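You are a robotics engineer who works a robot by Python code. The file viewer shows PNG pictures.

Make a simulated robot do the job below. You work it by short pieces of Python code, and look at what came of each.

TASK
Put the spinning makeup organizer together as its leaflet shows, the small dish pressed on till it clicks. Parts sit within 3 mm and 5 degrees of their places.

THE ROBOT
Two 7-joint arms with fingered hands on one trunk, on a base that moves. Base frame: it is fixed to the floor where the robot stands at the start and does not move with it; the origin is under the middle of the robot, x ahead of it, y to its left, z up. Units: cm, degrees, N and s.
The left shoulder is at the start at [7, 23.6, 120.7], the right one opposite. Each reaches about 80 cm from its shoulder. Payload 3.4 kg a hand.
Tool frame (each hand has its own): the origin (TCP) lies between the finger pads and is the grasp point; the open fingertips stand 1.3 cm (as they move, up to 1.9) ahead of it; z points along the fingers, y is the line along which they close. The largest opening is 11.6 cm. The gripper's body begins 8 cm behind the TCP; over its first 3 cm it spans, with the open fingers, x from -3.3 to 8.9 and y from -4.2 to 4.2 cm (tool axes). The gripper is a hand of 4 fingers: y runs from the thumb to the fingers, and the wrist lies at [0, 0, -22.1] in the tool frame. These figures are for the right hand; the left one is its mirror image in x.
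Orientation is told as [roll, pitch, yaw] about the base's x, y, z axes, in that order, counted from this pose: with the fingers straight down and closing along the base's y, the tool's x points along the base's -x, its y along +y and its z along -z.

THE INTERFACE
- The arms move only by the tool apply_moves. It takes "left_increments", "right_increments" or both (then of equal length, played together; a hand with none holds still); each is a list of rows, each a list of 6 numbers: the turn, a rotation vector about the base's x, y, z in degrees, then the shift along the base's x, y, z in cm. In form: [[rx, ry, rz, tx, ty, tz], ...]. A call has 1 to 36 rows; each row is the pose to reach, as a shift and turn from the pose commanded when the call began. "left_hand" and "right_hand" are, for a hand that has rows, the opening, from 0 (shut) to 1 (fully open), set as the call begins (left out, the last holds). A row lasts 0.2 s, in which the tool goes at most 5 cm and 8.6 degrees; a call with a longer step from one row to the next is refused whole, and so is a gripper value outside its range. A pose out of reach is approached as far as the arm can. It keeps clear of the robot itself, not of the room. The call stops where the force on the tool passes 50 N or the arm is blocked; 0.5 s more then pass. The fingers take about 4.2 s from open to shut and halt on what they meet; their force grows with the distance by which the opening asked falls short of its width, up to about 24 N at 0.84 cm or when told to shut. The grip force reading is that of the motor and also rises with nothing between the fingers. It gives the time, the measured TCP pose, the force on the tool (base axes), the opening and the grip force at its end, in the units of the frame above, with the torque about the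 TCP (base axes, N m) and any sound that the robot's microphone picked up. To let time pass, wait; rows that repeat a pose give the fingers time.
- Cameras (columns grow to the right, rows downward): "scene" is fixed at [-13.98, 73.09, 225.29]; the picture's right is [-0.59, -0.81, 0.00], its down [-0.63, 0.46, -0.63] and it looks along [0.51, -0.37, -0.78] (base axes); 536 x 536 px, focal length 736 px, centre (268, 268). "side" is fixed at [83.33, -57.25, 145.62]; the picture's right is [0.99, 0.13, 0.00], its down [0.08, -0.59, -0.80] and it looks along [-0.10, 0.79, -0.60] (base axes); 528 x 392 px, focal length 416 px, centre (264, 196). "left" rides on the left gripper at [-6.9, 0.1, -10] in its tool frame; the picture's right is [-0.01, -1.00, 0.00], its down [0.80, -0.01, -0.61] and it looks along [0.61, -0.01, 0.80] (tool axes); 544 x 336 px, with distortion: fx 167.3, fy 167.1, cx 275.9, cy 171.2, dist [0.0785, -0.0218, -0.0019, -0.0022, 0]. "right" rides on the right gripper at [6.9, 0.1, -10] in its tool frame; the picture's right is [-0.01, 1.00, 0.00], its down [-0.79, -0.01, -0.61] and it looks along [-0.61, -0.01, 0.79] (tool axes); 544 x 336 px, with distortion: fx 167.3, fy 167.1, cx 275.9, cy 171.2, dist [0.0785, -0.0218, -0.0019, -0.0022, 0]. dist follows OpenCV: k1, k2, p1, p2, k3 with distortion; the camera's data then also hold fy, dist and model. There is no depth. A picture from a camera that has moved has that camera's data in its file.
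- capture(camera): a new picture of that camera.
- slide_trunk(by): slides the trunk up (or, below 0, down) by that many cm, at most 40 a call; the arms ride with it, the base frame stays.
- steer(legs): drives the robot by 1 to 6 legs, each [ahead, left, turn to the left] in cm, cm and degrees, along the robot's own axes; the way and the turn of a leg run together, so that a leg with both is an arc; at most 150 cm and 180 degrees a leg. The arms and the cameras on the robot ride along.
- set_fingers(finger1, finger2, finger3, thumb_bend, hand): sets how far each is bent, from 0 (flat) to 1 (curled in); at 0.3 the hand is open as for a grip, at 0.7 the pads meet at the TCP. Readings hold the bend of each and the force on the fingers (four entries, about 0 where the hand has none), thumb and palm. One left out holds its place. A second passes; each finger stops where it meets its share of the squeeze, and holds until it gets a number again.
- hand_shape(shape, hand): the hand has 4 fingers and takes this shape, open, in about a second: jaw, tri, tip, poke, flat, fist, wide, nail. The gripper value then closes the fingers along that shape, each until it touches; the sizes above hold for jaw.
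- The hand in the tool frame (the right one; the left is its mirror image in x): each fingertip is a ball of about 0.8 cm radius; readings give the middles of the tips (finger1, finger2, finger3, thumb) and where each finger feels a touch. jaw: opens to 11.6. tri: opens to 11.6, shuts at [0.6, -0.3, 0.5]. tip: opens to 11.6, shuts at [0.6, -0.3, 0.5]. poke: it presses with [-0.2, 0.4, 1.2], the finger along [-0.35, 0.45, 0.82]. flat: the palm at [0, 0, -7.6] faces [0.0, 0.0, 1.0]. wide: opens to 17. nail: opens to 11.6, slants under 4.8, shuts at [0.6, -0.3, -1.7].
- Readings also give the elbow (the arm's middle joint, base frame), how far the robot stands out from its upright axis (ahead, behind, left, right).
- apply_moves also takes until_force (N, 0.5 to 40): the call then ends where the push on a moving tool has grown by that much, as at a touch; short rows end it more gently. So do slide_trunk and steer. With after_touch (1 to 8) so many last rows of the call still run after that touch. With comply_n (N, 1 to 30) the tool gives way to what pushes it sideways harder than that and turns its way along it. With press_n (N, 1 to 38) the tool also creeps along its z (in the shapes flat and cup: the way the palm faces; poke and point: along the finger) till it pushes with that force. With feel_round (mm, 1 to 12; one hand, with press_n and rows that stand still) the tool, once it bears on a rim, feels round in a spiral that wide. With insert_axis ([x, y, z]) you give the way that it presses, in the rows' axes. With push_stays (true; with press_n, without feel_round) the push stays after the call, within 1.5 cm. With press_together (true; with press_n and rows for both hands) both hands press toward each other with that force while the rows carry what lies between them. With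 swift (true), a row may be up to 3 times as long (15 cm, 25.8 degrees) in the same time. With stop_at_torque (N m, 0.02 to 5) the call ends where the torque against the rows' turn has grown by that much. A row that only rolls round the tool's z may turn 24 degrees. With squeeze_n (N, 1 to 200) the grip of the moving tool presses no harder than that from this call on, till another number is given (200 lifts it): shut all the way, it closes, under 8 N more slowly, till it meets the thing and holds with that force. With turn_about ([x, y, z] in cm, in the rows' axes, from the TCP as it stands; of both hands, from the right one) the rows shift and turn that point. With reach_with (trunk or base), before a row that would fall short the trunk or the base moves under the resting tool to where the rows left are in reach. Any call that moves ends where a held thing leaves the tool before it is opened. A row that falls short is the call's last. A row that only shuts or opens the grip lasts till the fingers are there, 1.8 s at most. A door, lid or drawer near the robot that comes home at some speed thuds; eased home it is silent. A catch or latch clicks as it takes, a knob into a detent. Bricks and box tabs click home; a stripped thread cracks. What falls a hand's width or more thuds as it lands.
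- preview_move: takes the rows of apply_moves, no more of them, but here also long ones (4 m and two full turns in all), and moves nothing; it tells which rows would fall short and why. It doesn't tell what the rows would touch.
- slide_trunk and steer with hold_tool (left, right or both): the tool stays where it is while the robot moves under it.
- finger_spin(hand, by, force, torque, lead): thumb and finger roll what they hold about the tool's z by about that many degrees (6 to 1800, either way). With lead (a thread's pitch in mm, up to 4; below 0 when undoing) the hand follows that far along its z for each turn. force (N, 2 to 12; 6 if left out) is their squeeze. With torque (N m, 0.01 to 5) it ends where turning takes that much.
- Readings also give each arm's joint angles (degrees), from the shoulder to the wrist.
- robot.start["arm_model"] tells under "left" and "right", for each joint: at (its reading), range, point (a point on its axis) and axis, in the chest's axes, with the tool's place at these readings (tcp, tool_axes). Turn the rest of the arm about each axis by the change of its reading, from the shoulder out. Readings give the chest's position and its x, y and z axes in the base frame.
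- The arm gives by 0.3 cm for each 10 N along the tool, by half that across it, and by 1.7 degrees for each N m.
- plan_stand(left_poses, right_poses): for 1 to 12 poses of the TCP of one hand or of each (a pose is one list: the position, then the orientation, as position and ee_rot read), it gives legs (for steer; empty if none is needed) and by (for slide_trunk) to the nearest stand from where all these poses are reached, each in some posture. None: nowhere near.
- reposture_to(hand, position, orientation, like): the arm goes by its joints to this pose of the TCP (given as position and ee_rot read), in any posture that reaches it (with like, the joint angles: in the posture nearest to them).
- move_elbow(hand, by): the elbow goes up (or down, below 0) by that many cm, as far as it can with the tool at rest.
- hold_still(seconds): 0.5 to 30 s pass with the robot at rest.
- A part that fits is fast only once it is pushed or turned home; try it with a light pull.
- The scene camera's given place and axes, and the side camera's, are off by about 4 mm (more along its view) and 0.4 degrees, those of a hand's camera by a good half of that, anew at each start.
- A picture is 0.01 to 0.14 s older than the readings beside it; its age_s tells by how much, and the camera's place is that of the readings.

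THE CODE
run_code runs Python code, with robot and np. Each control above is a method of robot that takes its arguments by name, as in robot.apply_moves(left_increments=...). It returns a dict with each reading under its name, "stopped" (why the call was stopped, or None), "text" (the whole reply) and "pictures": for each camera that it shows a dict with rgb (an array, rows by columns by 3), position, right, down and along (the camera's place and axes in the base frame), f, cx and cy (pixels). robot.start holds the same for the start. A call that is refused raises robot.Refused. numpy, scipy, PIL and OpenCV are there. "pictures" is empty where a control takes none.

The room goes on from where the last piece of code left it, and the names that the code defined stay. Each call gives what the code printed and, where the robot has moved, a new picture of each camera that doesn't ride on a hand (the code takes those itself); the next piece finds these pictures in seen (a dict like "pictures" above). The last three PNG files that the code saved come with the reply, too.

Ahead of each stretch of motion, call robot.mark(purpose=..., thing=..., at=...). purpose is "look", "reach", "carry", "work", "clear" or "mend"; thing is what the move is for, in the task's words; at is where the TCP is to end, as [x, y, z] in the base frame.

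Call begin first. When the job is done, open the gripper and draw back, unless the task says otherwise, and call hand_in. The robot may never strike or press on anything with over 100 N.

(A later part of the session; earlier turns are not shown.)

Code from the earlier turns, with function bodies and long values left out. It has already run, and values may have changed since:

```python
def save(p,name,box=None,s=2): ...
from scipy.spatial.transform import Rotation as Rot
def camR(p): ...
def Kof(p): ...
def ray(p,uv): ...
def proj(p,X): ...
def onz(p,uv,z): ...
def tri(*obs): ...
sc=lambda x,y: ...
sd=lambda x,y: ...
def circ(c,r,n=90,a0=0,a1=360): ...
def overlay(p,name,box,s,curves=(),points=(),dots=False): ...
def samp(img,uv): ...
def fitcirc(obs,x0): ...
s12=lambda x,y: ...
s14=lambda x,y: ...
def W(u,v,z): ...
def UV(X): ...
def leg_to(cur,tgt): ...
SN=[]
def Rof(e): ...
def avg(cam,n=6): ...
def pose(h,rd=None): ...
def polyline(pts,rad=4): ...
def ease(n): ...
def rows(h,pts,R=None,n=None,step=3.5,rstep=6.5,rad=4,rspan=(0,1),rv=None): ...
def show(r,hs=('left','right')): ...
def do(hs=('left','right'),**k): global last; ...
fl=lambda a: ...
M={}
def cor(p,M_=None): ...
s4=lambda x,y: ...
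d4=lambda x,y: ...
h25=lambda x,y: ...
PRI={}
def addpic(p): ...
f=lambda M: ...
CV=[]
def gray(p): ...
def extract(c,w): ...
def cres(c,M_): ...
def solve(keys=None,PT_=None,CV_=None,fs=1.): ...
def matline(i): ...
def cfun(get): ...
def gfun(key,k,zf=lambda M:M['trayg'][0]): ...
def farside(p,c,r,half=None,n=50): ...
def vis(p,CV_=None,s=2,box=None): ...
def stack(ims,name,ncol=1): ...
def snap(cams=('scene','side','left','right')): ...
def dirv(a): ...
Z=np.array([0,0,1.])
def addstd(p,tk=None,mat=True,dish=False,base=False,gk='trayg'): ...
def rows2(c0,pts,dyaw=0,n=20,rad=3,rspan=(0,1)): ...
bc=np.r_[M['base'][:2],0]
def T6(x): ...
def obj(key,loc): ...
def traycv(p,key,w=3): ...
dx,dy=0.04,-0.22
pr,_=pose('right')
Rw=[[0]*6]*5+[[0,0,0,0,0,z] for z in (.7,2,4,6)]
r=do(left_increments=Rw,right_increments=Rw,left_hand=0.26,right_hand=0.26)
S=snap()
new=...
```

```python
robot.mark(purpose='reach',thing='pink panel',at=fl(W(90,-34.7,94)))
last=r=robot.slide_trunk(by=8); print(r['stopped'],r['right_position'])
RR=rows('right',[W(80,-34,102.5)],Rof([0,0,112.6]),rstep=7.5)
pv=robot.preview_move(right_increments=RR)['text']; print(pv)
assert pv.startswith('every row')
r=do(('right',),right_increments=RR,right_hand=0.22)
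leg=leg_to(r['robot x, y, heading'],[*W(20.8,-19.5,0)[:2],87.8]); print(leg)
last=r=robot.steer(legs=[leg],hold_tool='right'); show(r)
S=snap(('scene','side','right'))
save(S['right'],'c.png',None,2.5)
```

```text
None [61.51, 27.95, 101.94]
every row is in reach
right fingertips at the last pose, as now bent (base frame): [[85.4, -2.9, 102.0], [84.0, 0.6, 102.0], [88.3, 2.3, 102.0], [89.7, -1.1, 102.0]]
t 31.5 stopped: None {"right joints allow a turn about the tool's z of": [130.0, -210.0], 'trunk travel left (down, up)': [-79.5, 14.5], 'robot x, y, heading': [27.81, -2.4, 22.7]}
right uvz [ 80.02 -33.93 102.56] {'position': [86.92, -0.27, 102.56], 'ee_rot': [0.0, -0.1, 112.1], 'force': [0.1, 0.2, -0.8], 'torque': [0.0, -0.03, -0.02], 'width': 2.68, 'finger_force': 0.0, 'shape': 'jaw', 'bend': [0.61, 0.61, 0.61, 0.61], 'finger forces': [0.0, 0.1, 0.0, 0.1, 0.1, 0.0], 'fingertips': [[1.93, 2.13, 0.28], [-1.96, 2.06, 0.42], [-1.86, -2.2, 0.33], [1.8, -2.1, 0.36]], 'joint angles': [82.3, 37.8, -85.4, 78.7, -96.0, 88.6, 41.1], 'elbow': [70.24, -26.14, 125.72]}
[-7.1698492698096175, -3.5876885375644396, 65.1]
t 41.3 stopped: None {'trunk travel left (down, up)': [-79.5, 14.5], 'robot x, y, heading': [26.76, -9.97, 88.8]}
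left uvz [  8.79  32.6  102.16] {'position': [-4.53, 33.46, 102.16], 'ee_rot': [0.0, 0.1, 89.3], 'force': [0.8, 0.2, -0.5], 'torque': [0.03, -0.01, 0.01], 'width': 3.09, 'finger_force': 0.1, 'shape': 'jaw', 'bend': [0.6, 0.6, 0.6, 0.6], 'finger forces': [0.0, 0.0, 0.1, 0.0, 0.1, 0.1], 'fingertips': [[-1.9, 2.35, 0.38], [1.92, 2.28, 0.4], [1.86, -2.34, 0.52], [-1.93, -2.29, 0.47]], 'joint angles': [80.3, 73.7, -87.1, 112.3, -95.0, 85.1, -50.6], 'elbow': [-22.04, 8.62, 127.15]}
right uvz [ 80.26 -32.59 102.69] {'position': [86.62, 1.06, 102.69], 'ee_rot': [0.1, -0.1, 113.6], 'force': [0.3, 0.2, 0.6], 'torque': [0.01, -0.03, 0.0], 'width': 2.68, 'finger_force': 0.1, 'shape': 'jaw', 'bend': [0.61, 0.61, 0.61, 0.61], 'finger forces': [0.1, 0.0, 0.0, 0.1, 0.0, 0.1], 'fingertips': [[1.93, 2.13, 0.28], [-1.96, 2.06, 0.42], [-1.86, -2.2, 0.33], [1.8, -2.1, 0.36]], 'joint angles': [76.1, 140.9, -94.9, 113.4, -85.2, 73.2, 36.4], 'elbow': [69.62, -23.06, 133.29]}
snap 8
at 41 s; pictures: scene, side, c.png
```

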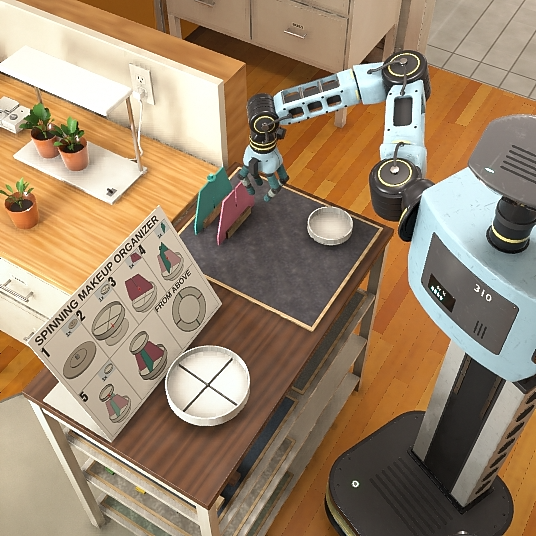

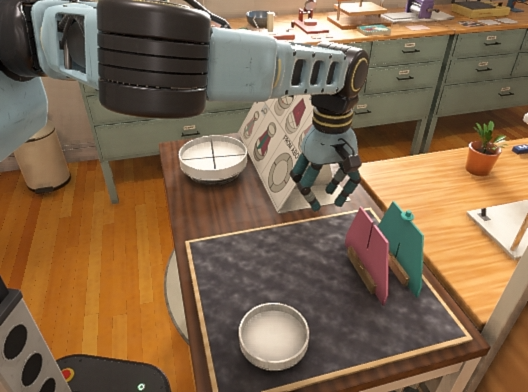

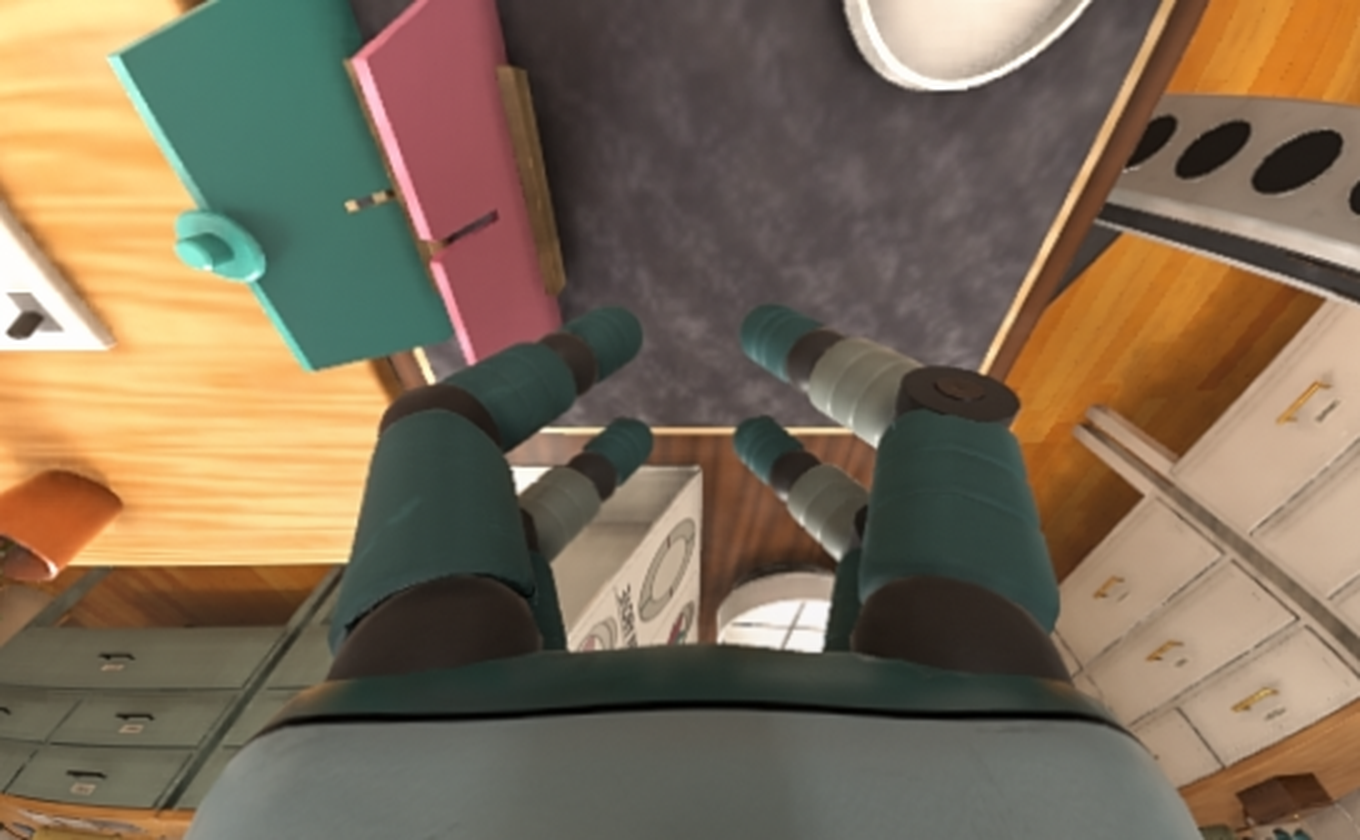

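```python
def memb(p,col):
    k='m'+col
    if k not in p:
        a=p['rgb'].astype(float)+1; R_,G_,B_=a[...,0],a[...,1],a[...,2]; s=a.sum(2)
        if col=='pink': m=np.minimum(np.clip(((R_-G_)/s-.06)/.05,0,1),np.clip(((B_-G_)/s+.005)/.025,0,1))
        else: m=np.clip(((G_-R_)/s-.02)/.1,0,1)
        p[k]=m
    return p[k]
_ex=extract
def extract(c,w):
    if c['kind']!='sil': return _ex(c,w)
    p=c['pic']; q=cor(p); ts=c['ts']; X=c['fn'](M,ts)
    u=proj(q,X); t=proj(q,c['fn'](M,ts+1e-3))-u; t/=np.linalg.norm(t,axis=1)[:,None]; n=np.c_[t[:,1],-t[:,0]]
    n*=np.sign(((u-proj(q,c['infn'](M,ts)))*n).sum(1))[:,None]
    H,Wd=p['rgb'].shape[:2]
    ok=(u[:,0]>3)&(u[:,0]<Wd-3)&(u[:,1]>3)&(u[:,1]<H-3)&(((X-q['position'])@q['along'])/np.linalg.norm(X-q['position'],axis=1)>.45)
    s=np.arange(-w,w+.01,.05); at=lambda o:u[:,None]+(s[None,:]+o)[...,None]*n[:,None]
    rgb=p['rgb'].astype(float); g=np.sqrt(sum((samp(rgb[...,i],at(-.6))-samp(rgb[...,i],at(.6)))**2 for i in range(3)))
    m=memb(p,c['col']); dm=samp(m,at(-1.8))-samp(m,at(1.8))
    sc_=g*(dm>.55); k=sc_.argmax(1); v=sc_.max(1); i=np.arange(len(k))
    ok&=(k>0)&(k<len(s)-1)&(v>15)&(g[i,np.minimum(k+1,len(s)-1)]<=v)&(g[i,np.maximum(k-1,0)]<=v)
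    c['t']=ts[ok]; c['uv']=(u+s[k][:,None]*n)[ok]; c['n']=n[ok]
M['pang']=np.array([5.25,8.4,13.2,3.0,.2])  # a,b,H,h,t
PRI['pang']=(M['pang'].copy(),np.array([1,1,1,1,.05]))
M['pink0']=np.array([96.3,2.8,96,112.6,0,0]); M['green0']=np.array([102.7,5.5,96,112.6,0,0])
for k in('pink0','green0'): PRI[k]=(M[k].copy(),np.array([5,5,5,5,.1,2]))
def outline(M):
    a,b,H,h,t=M['pang']; return np.array([[-a,0,0],[a,0,0],[b,0,h-H],[b,0,-H],[-b,0,-H],[-b,0,h-H],[-a,0,0]])
def pedge(i,sg,inset=0):
    def f(M,t):
        O=outline(M); d=O[i+1]-O[i]; nin=np.array([d[2],0,-d[0]])/np.linalg.norm(d)
        return O[i]+np.outer(t,d)+[0,sg*M['pang'][4],0]+inset*nin
    return f
def panelcv(p,key,col,w=3,edges=range(6)):
    o,R=T6(M[key]); cl=R.T@(cor(p)['position']-o); O=outline(M); new=[]; t=M['pang'][4]
    for i in edges:
        d=O[i+1]-O[i]; nout=-np.array([d[2],0,-d[0]]); seen_=(cl-O[i])@nout>0
        for sg in(1,-1):
            if seen_==(sg*cl[1]>t): continue
            L=np.linalg.norm(d); ts=np.linspace(.3/L,1-.3/L,int(L*2.5))
            if i in(0,3): ts=ts[np.abs(ts-.5)*L>(1.8 if(col=='green' and i==0) else .8)]
            new.append(dict(pic=p,fn=obj(key,pedge(i,sg)),infn=obj(key,pedge(i,0,.3)),kind='sil',col=col,ts=ts,name=key))
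    for c in new: extract(c,w)
    return new
def wire(key):
    o,R=T6(M[key]); O=outline(M); O=np.concatenate([np.linspace(a,b,12) for a,b in zip(O,O[1:])])
    return [o+(O+[0,s*M['pang'][4],0])@R.T for s in(1,-1)]
addstd(SN[8]['right'],None,dish=True); solve([SN[8]['right']['id']],[],CV[-5:]); print(M[SN[8]['right']['id']])
new=[]
for p in [SN[0]['scene'],SN[0]['side'],SN[1]['right'],SN[7]['right'],SN[8]['right'],SN[3]['right'],SN[6]['right']]:
    new+=panelcv(p,'pink0','pink',4)
    if p is not SN[3]['right'] and p is not SN[6]['right']: new+=panelcv(p,'green0','green',4)
for w in [3,1.5]:
    solve(['pang','pink0','green0'],[],new)
    for c in new: extract(c,w)
CV.extend(new)
CV.extend(traycv(SN[8]['scene'],'tray3',2)+traycv(SN[8]['side'],'tray3',2))
PRI['tray3']=(np.r_[M['tray3'][:4],0,0],np.array([5,5,5,5,.1,.1]))
CV[:]=[c for c in CV if len(c['t'])>2]
sdv=solve()
for k in M:
    if k[0]!='p' or k[1] in 'ai78': print(k,M[k],sdv[k])
stack([vis(SN[8]['right'],None,4,(20,0,280,170)),vis(SN[7]['right'],None,6,(0,210,170,336))],'a.png')
stack([overlay(cor(SN[0]['side']),None,(335,190,435,310),8,wire('pink0')+wire('green0')),overlay(cor(SN[0]['scene']),None,(180,150,280,270),8,wire('pink0')+wire('green0'))],'b.png',2)
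overlay(cor(SN[8]['right']),'c.png',(30,0,240,160),7,wire('pink0')+wire('green0'))
```

```text
[-0.01  0.1  -0.04  0.02 -0.03  0.05]
c_scene [ 0.08 -0.03 -0.03  0.14 -0.34 -0.14] [0.06 0.06 0.06 0.19 0.2  0.17]
b_scene [0.15] [0.06]
c_side [ 0.02  0.31 -0.02  0.01  0.09  0.17] [0.06 0.06 0.06 0.1  0.1  0.09]
b_side [0.24] [0.07]
c_left [ 0.02  0.16 -0.08 -0.14 -0.08  0.22] [0.08 0.07 0.06 0.04 0.04 0.05]
b_left [0.1] [0.09]
c_right [ 0.   -0.05  0.23 -0.09  0.27 -0.04] [0.05 0.05 0.05 0.03 0.04 0.05]
b_right [0.18] [0.08]
leaf [77.25 20.08 82.54] [0.05 0.06 0.11]
leaf2 [60.8 59.1 82.2] [50. 50. 50.]
base [58.35 36.21 83.19  6.86 85.  ] [0.04 0.04 0.07 0.03 0.09]
tray0 [80.07  4.2  42.55] [0.03 0.03 0.12]
tray1 [76.39  0.11 41.75] [0.03 0.03 0.09]
trayg [85.81 87.55  8.97] [0.05 0.05 0.01]
dish [ 80.04 -15.38  86.11   5.78] [0.03 0.04 0.06 0.02]
mat [ 56.88 101.04 -53.11 -15.92  82.76  -0.16] [0.04 0.05 0.09 0.08 0.05 0.06]
tray2 [58.32 36.47 89.16 16.97  0.38 -0.44] [0.04 0.04 0.06 0.12 0.14 0.15]
p7left [-0.01 -0.01  0.01 -0.01  0.01  0.01] [0.07 0.07 0.07 0.03 0.03 0.03]
p7right [-0.    0.01  0.02  0.01  0.01 -0.01] [0.06 0.05 0.04 0.03 0.03 0.03]
tray3 [58.37 36.16 86.81 16.72 -0.01 -0.01] [0.04 0.04 0.06 0.1  0.09 0.08]
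p8right [-0.01  0.    0.05  0.01 -0.05  0.03] [0.06 0.05 0.05 0.03 0.03 0.03]
pang [ 5.14  8.52 13.05  2.99  0.21] [0.02 0.02 0.04 0.06 0.01]
pink0 [ 96.33   2.73  95.89 112.56  -0.03  -0.21] [0.03 0.03 0.06 0.08 0.08 0.13]
green0 [102.73   5.49  95.83 112.59   0.05  -0.4 ] [0.04 0.04 0.06 0.11 0.08 0.15]
at 41 s; pictures: a.png, b.png, c.png
```

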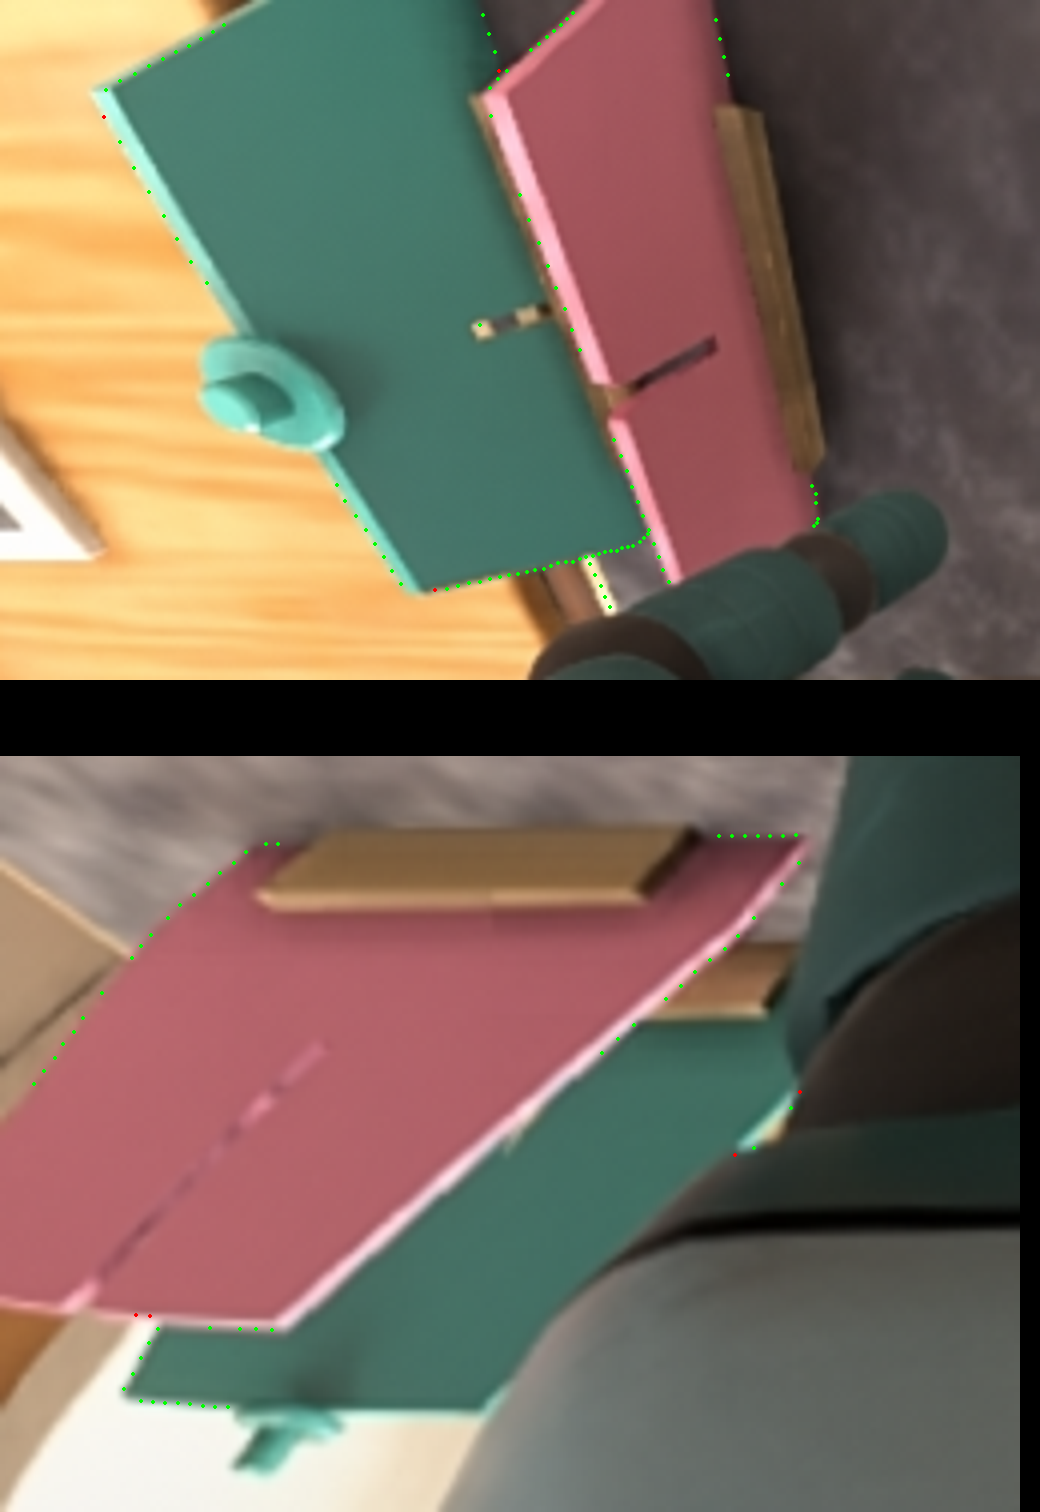

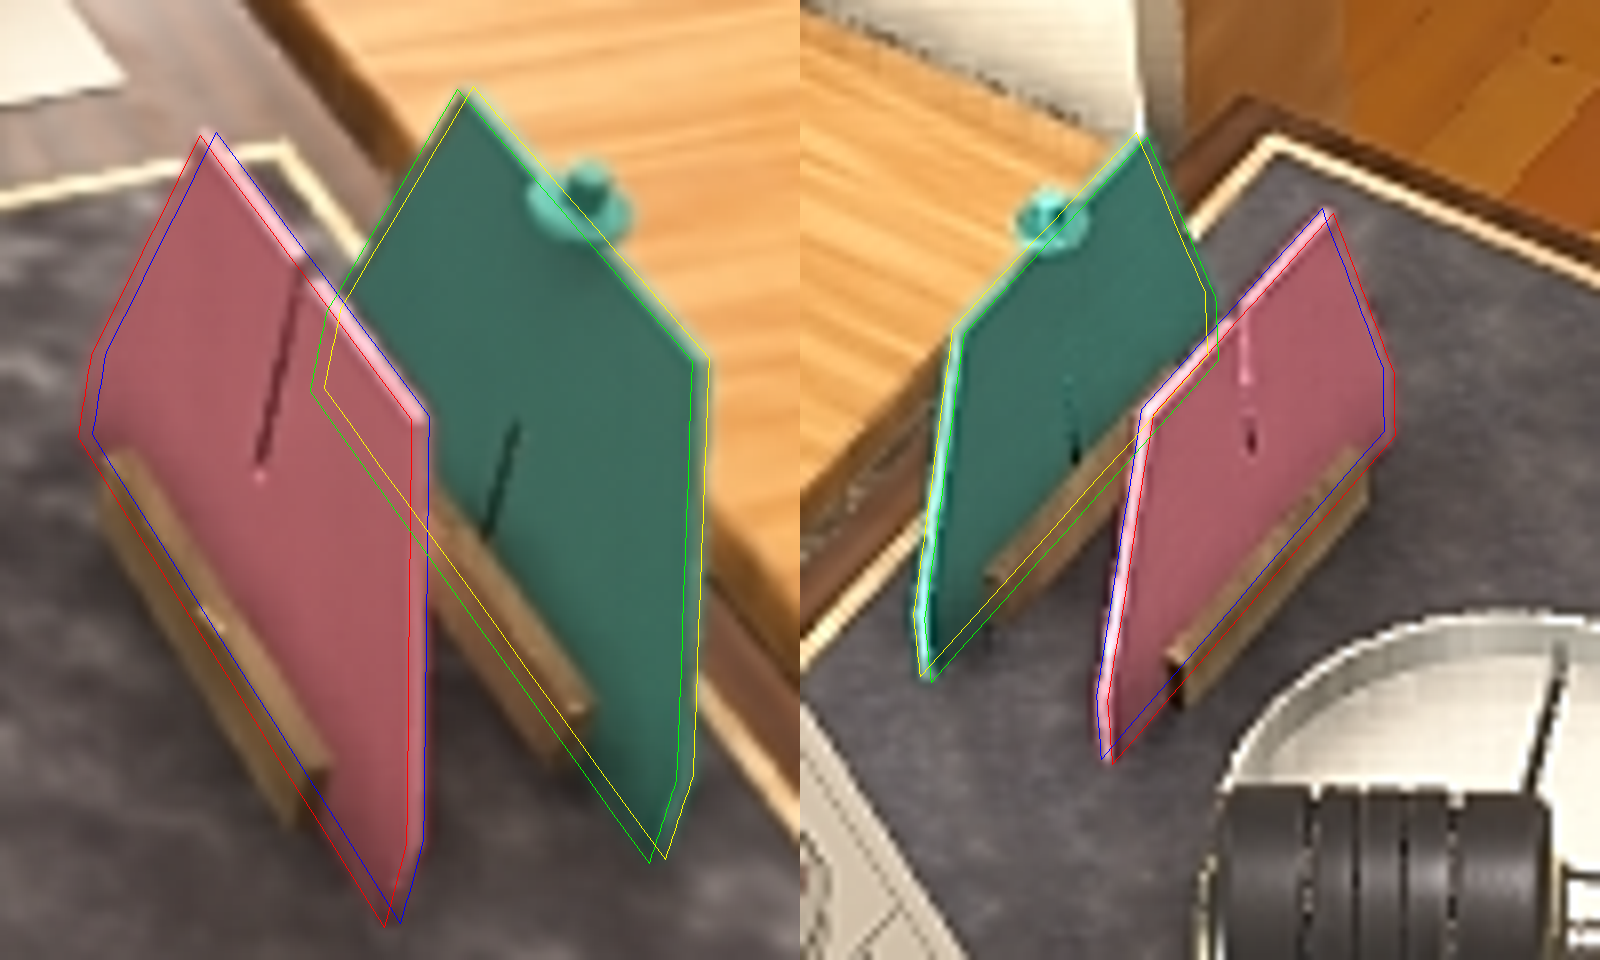

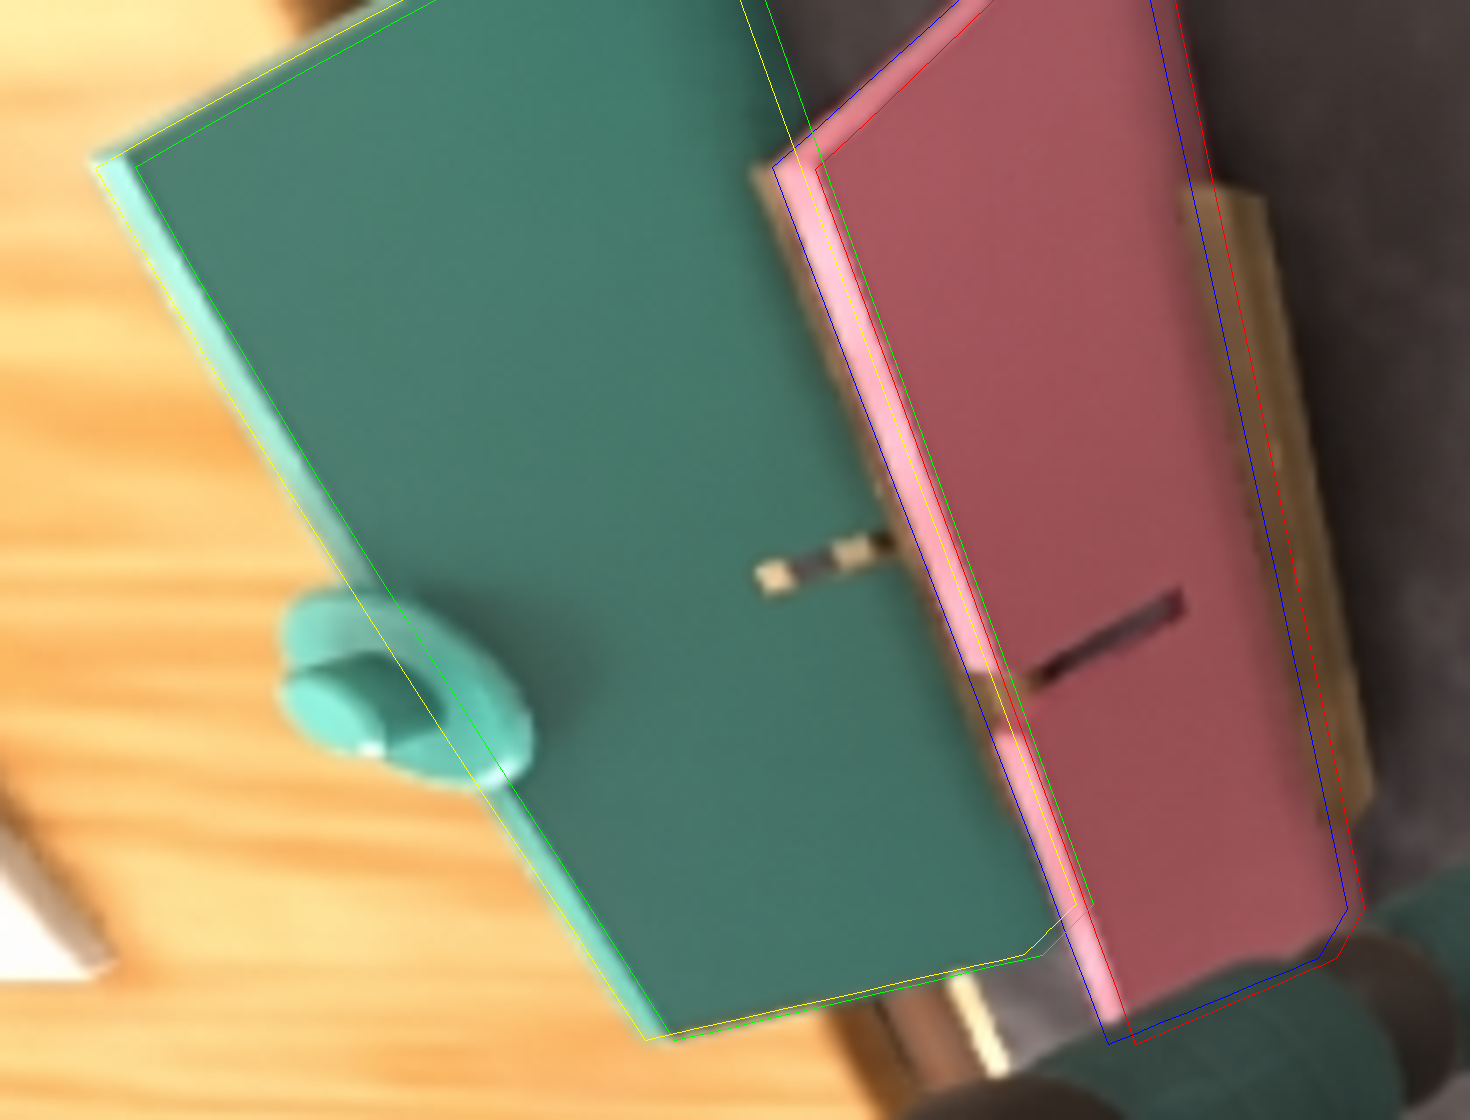

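```python
g=M['pink0'][:3]-1.9*Z
robot.mark(purpose='reach',thing='pink panel',at=fl(g))
RR=rows('right',[g+6*Z,g],Rof([0,0,M['pink0'][3]]),step=2,rad=2.5)
pv=robot.preview_move(right_increments=RR)['text']; print(pv); assert pv.startswith('every row')
r=do(('right',),right_increments=RR); print(g)
S=snap(('scene','side','right'))
overlay(cor(S['right']),'c.png',(0,0,544,336),2.5,wire('pink0'))
```

```text
every row is in reach
right fingertips at the last pose, as now bent (base frame): [[95.0, 0.2, 93.4], [93.5, 3.7, 93.4], [97.4, 5.3, 93.4], [98.8, 1.9, 93.4]]
t 44.6 stopped: None {"right joints allow a turn about the tool's z of": [150.0, -190.0], 'trunk travel left (down, up)': [-79.5, 14.5], 'robot x, y, heading': [26.76, -9.97, 88.8]}
right uvz [ 89.62 -34.64  93.92] {'position': [96.04, 2.8, 93.92], 'ee_rot': [0.0, 0.3, 112.5], 'force': [-0.1, 0.6, 1.0], 'torque': [-0.01, 0.0, -0.02], 'width': 2.68, 'finger_force': 0.0, 'shape': 'jaw', 'bend': [0.61, 0.61, 0.61, 0.61], 'finger forces': [0.0, 0.0, 0.1, 0.1, 0.0, 0.1], 'fingertips': [[1.93, 2.13, 0.28], [-1.96, 2.06, 0.42], [-1.86, -2.2, 0.33], [1.8, -2.1, 0.36]], 'joint angles': [82.7, 119.7, -111.3, 81.1, -81.6, 63.4, 24.8], 'elbow': [75.1, -15.15, 129.59]}
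[96.33  2.73 93.99]
snap 9
at 45 s; pictures: scene, side, c.png
```

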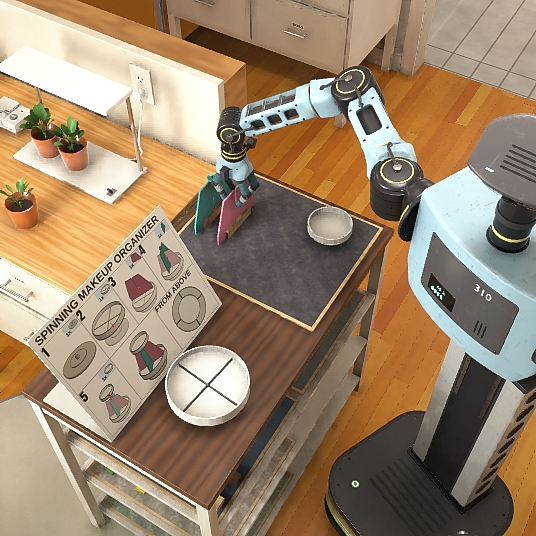

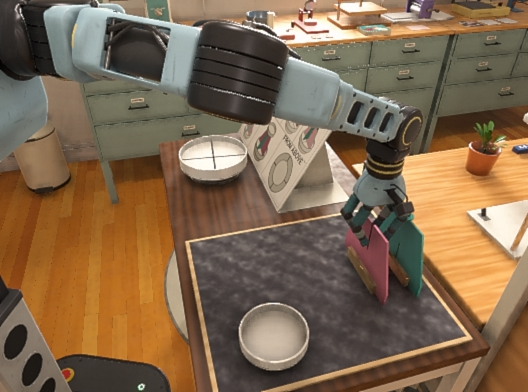

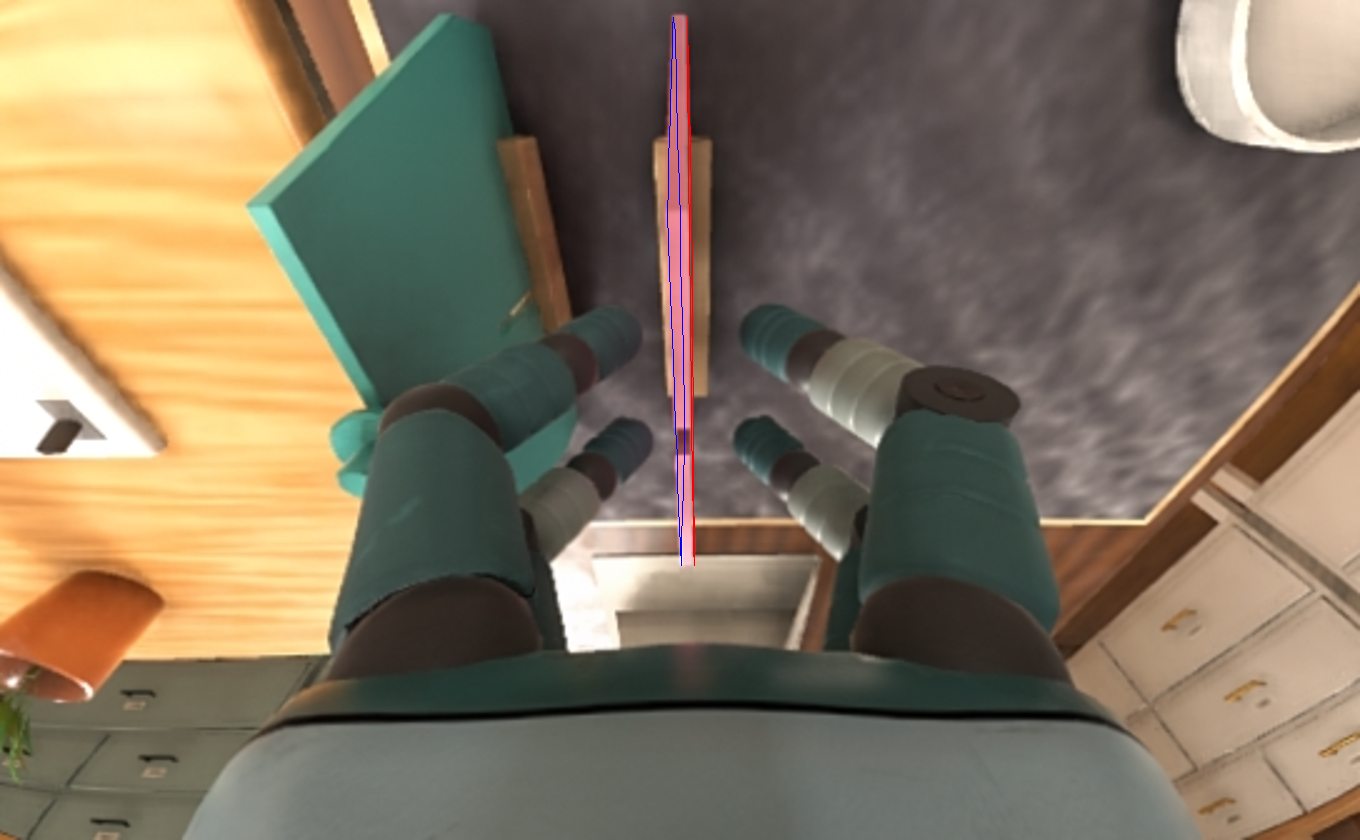

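```python
def addhand(p,new,extra=()):
    for w in [2.5,1.5]:
        solve([p['id'],*extra],[],[c for c in new if len(c['t'])>2])
        for c in new: extract(c,w)
p=SN[9]['right']; new=addstd(p,None,dish=True); n2=panelcv(p,'pink0','pink')+panelcv(p,'green0','green',edges=[0,4,5]); CV.extend(n2); addhand(p,new+n2); print(M[p['id']])
RR=[[0,-.1,0,.15,0,0]]+[[0,-.2,0,.26,0,0]]*6
r=do(('right',),right_increments=RR,right_hand=0,squeeze_n=20)
S=snap(('scene','side','right'))
assert min(np.array(r['right_finger forces'])[[0,1,2,4]])>8
p0,_=pose('right'); T=M['tray3']
tgt=np.r_[T[:2],p0[2]+(89.3-82.8)]
robot.mark(purpose='carry',thing='pink panel',at=fl(np.r_[T[:2],97.2]))
RR=rows('right',[p0+8.5*Z,W(73,-21,p0[2]+8.5),np.r_[T[:2],p0[2]+8.5],tgt],Rof([0,0,T[3]+90]),step=3,rad=4.2,rspan=(.15,.9))
print(np.array(RR)[:6])
pv=robot.preview_move(right_increments=RR)['text']; print(pv); assert pv.startswith('every row')
r=do(('right',),right_increments=RR); print(tgt)
S=snap(('scene','side','right'))
save(S['right'],'c.png',None,2.5)
```

```text
[ 0.01  0.04 -0.08  0.04  0.05  0.09]
t 46.7 stopped: None {"right joints allow a turn about the tool's z of": [150.0, -190.0], 'trunk travel left (down, up)': [-79.5, 14.5], 'robot x, y, heading': [26.76, -9.97, 88.8]}
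right uvz [ 89.94 -34.89  93.74] {'position': [96.43, 2.69, 93.74], 'ee_rot': [-0.3, 0.0, 112.7], 'force': [-1.0, 0.2, -0.6], 'mean force': [0.0, -0.13, 0.33], 'torque': [-0.02, 0.01, 0.03], 'width': 0.2, 'finger_force': 20.3, 'shape': 'jaw', 'bend': [0.7, 0.71, 0.71, 0.72], 'finger forces': [18.1, 18.2, 17.8, 0.0, 18.5, 0.0], 'fingertips': [[1.86, 0.63, 0.4], [-1.94, 0.73, 0.4], [-1.86, -0.77, 0.4], [1.78, -0.63, 0.28]], 'touch': [[1.88, 0.26, 0.37], [-1.99, 0.25, 0.36], [-1.93, -0.15, 0.4], [1.81, -0.15, 0.3]], 'joint angles': [83.0, 119.5, -111.6, 80.1, -81.2, 63.1, 23.9], 'elbow': [75.27, -15.37, 129.34]}
snap 10
[[-0.    0.   -0.    0.    0.    1.16]
 [-0.    0.   -0.    0.    0.    3.47]
 [-0.    0.   -0.   -0.32  0.1   6.33]
 [-0.    0.   -0.   -2.28  0.68  8.23]
 [-0.01  0.02 -0.37 -5.03  1.49  8.5 ]
 [-0.01  0.04 -0.74 -7.8   2.32  8.5 ]]
every row is in reach
right fingertips at the last pose, as now bent (base frame): [[58.3, 34.2, 99.9], [57.2, 37.8, 99.9], [58.5, 38.2, 99.9], [59.5, 34.6, 100.0]]
t 52.0 stopped: None {"right joints allow a turn about the tool's z of": [60.0, -280.0], 'trunk travel left (down, up)': [-79.5, 14.5], 'robot x, y, heading': [26.76, -9.97, 88.8]}
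right uvz [ 67.65  10.67 100.42] {'position': [58.23, 36.05, 100.42], 'ee_rot': [0.0, 0.0, 106.9], 'force': [-0.1, 0.4, -1.4], 'torque': [-0.01, 0.01, -0.02], 'width': 0.21, 'finger_force': 19.9, 'shape': 'jaw', 'bend': [0.7, 0.71, 0.71, 0.72], 'finger forces': [17.9, 18.0, 18.0, 0.0, 18.0, 0.1], 'fingertips': [[1.86, 0.63, 0.4], [-1.94, 0.73, 0.4], [-1.86, -0.77, 0.4], [1.74, -0.53, 0.42]], 'touch': [[1.89, 0.31, 0.38], [-1.76, 0.23, 0.45], [-1.89, -0.19, 0.42], [1.84, -0.08, 0.39]], 'joint angles': [76.1, 64.2, -83.9, 102.7, -97.3, 84.9, 110.5], 'elbow': [73.94, 10.03, 125.8]}
[ 58.37  36.16 100.24]
snap 11
at 52 s; pictures: scene, side, c.png
```

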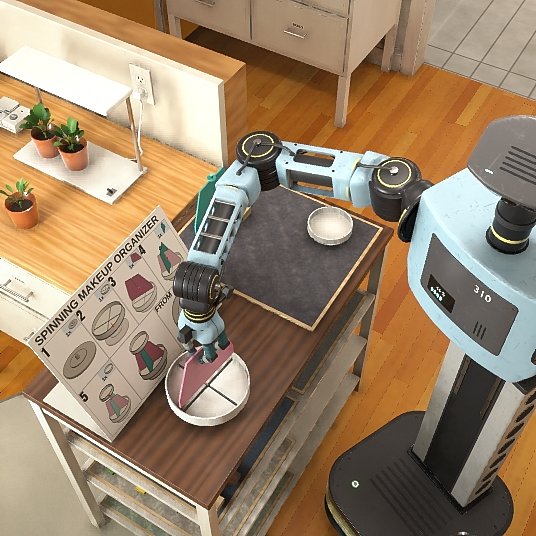

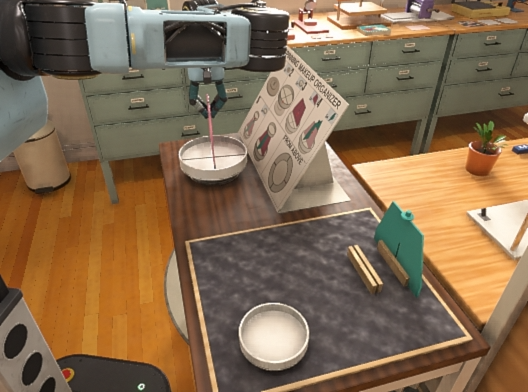

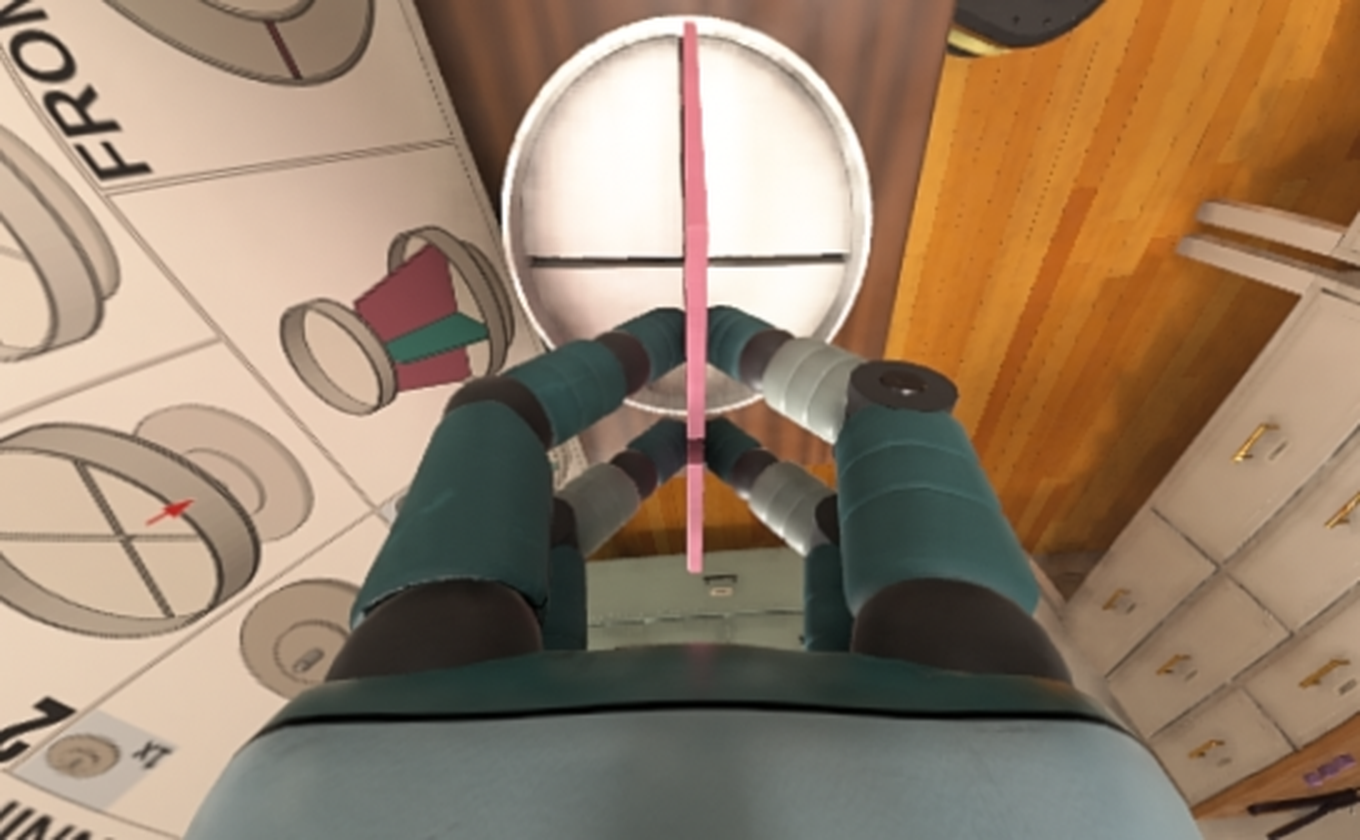

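```python
def carry(key,rd0,rd1,h='right'):
    o,R=T6(M[key]); p0,Ra=pose(h,rd0); p1,Rb=pose(h,rd1); D=Rb@Ra.T
    return np.r_[p1+D@(o-p0),Rot.from_matrix(D@R).as_euler('ZYX',degrees=True)]
def rel(key,tk,k=1):
    o,R=T6(M[key]); T=M[tk]; Rt=Rot.from_euler('z',T[3]+90*k,degrees=True).as_matrix(); O=outline(M)
    for n,l in [('top',np.zeros(3)),('bot+',O[3]),('bot-',O[4]),('botmid',(O[3]+O[4])/2)]: print(' ',n,Rt.T@(o+R@l-T[:3]))
S=SN[11]
M['pink1']=carry('pink0',SN[10]['right']['rd'],last); print('pred',M['pink1']); rel('pink1','tray3')
PRI['pink1']=(M['pink1'].copy(),np.array([.2,.2,.1,.5,.3,2]))
tn=traycv(S['right'],'tray3',3); tn=[tn[0],tn[2]]
tn[1]['ts']=np.linspace(0,2*np.pi,90); extract(tn[1],3)
addhand(S['right'],tn); print(M[S['right']['id']])
new=[]
for cam in S: new+=panelcv(S[cam],'pink1','pink',3)
addhand(S['right'],tn+new,['pink1']); print(M[S['right']['id']],M['pink1']); rel('pink1','tray3')
def traywire(k):
    T=M[k]; return [circ(T[:3]+(M['trayg'][1]-M['trayg'][0])*Z,8.98)]+[np.linspace(T[:3]-8.7*dirv(T[3]+a),T[:3]+8.7*dirv(T[3]+a),20) for a in(0,90)]
stack([vis(S['right'],tn+new,5,(190,0,360,240)),overlay(cor(S['right']),None,(190,0,360,240),5,wire('pink1')+traywire('tray3'))],'a.png',2)
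stack([overlay(cor(S['side']),None,(170,85,260,195),8,wire('pink1')+traywire('tray3')),overlay(cor(S['scene']),None,(160,325,260,435),8,wire('pink1')+traywire('tray3'))],'b.png',2)
stack([overlay(SN[10]['right'],None,(250,0,300,60),14),overlay(S['right'],None,(250,0,300,60),14)],'c.png',2)
```

```text
pred [ 58.15  36.11 102.57 106.76  -0.03   0.09]
  top [ 0.01  0.24 15.76]
  bot+ [8.54 0.26 2.71]
  bot- [-8.5   0.25  2.7 ]
  botmid [0.02 0.26 2.71]
[ 0.09 -0.03 -0.01 -0.02 -0.06  0.01]
[ 0.09 -0.04  0.   -0.02 -0.06  0.  ] [ 58.15  36.19 102.47 106.18  -0.04  -0.43]
  top [ 0.09  0.21 15.66]
  bot+ [8.61 0.03 2.62]
  bot- [-8.42  0.19  2.6 ]
  botmid [0.09 0.11 2.61]
at 52 s; pictures: a.png, b.png, c.png
```

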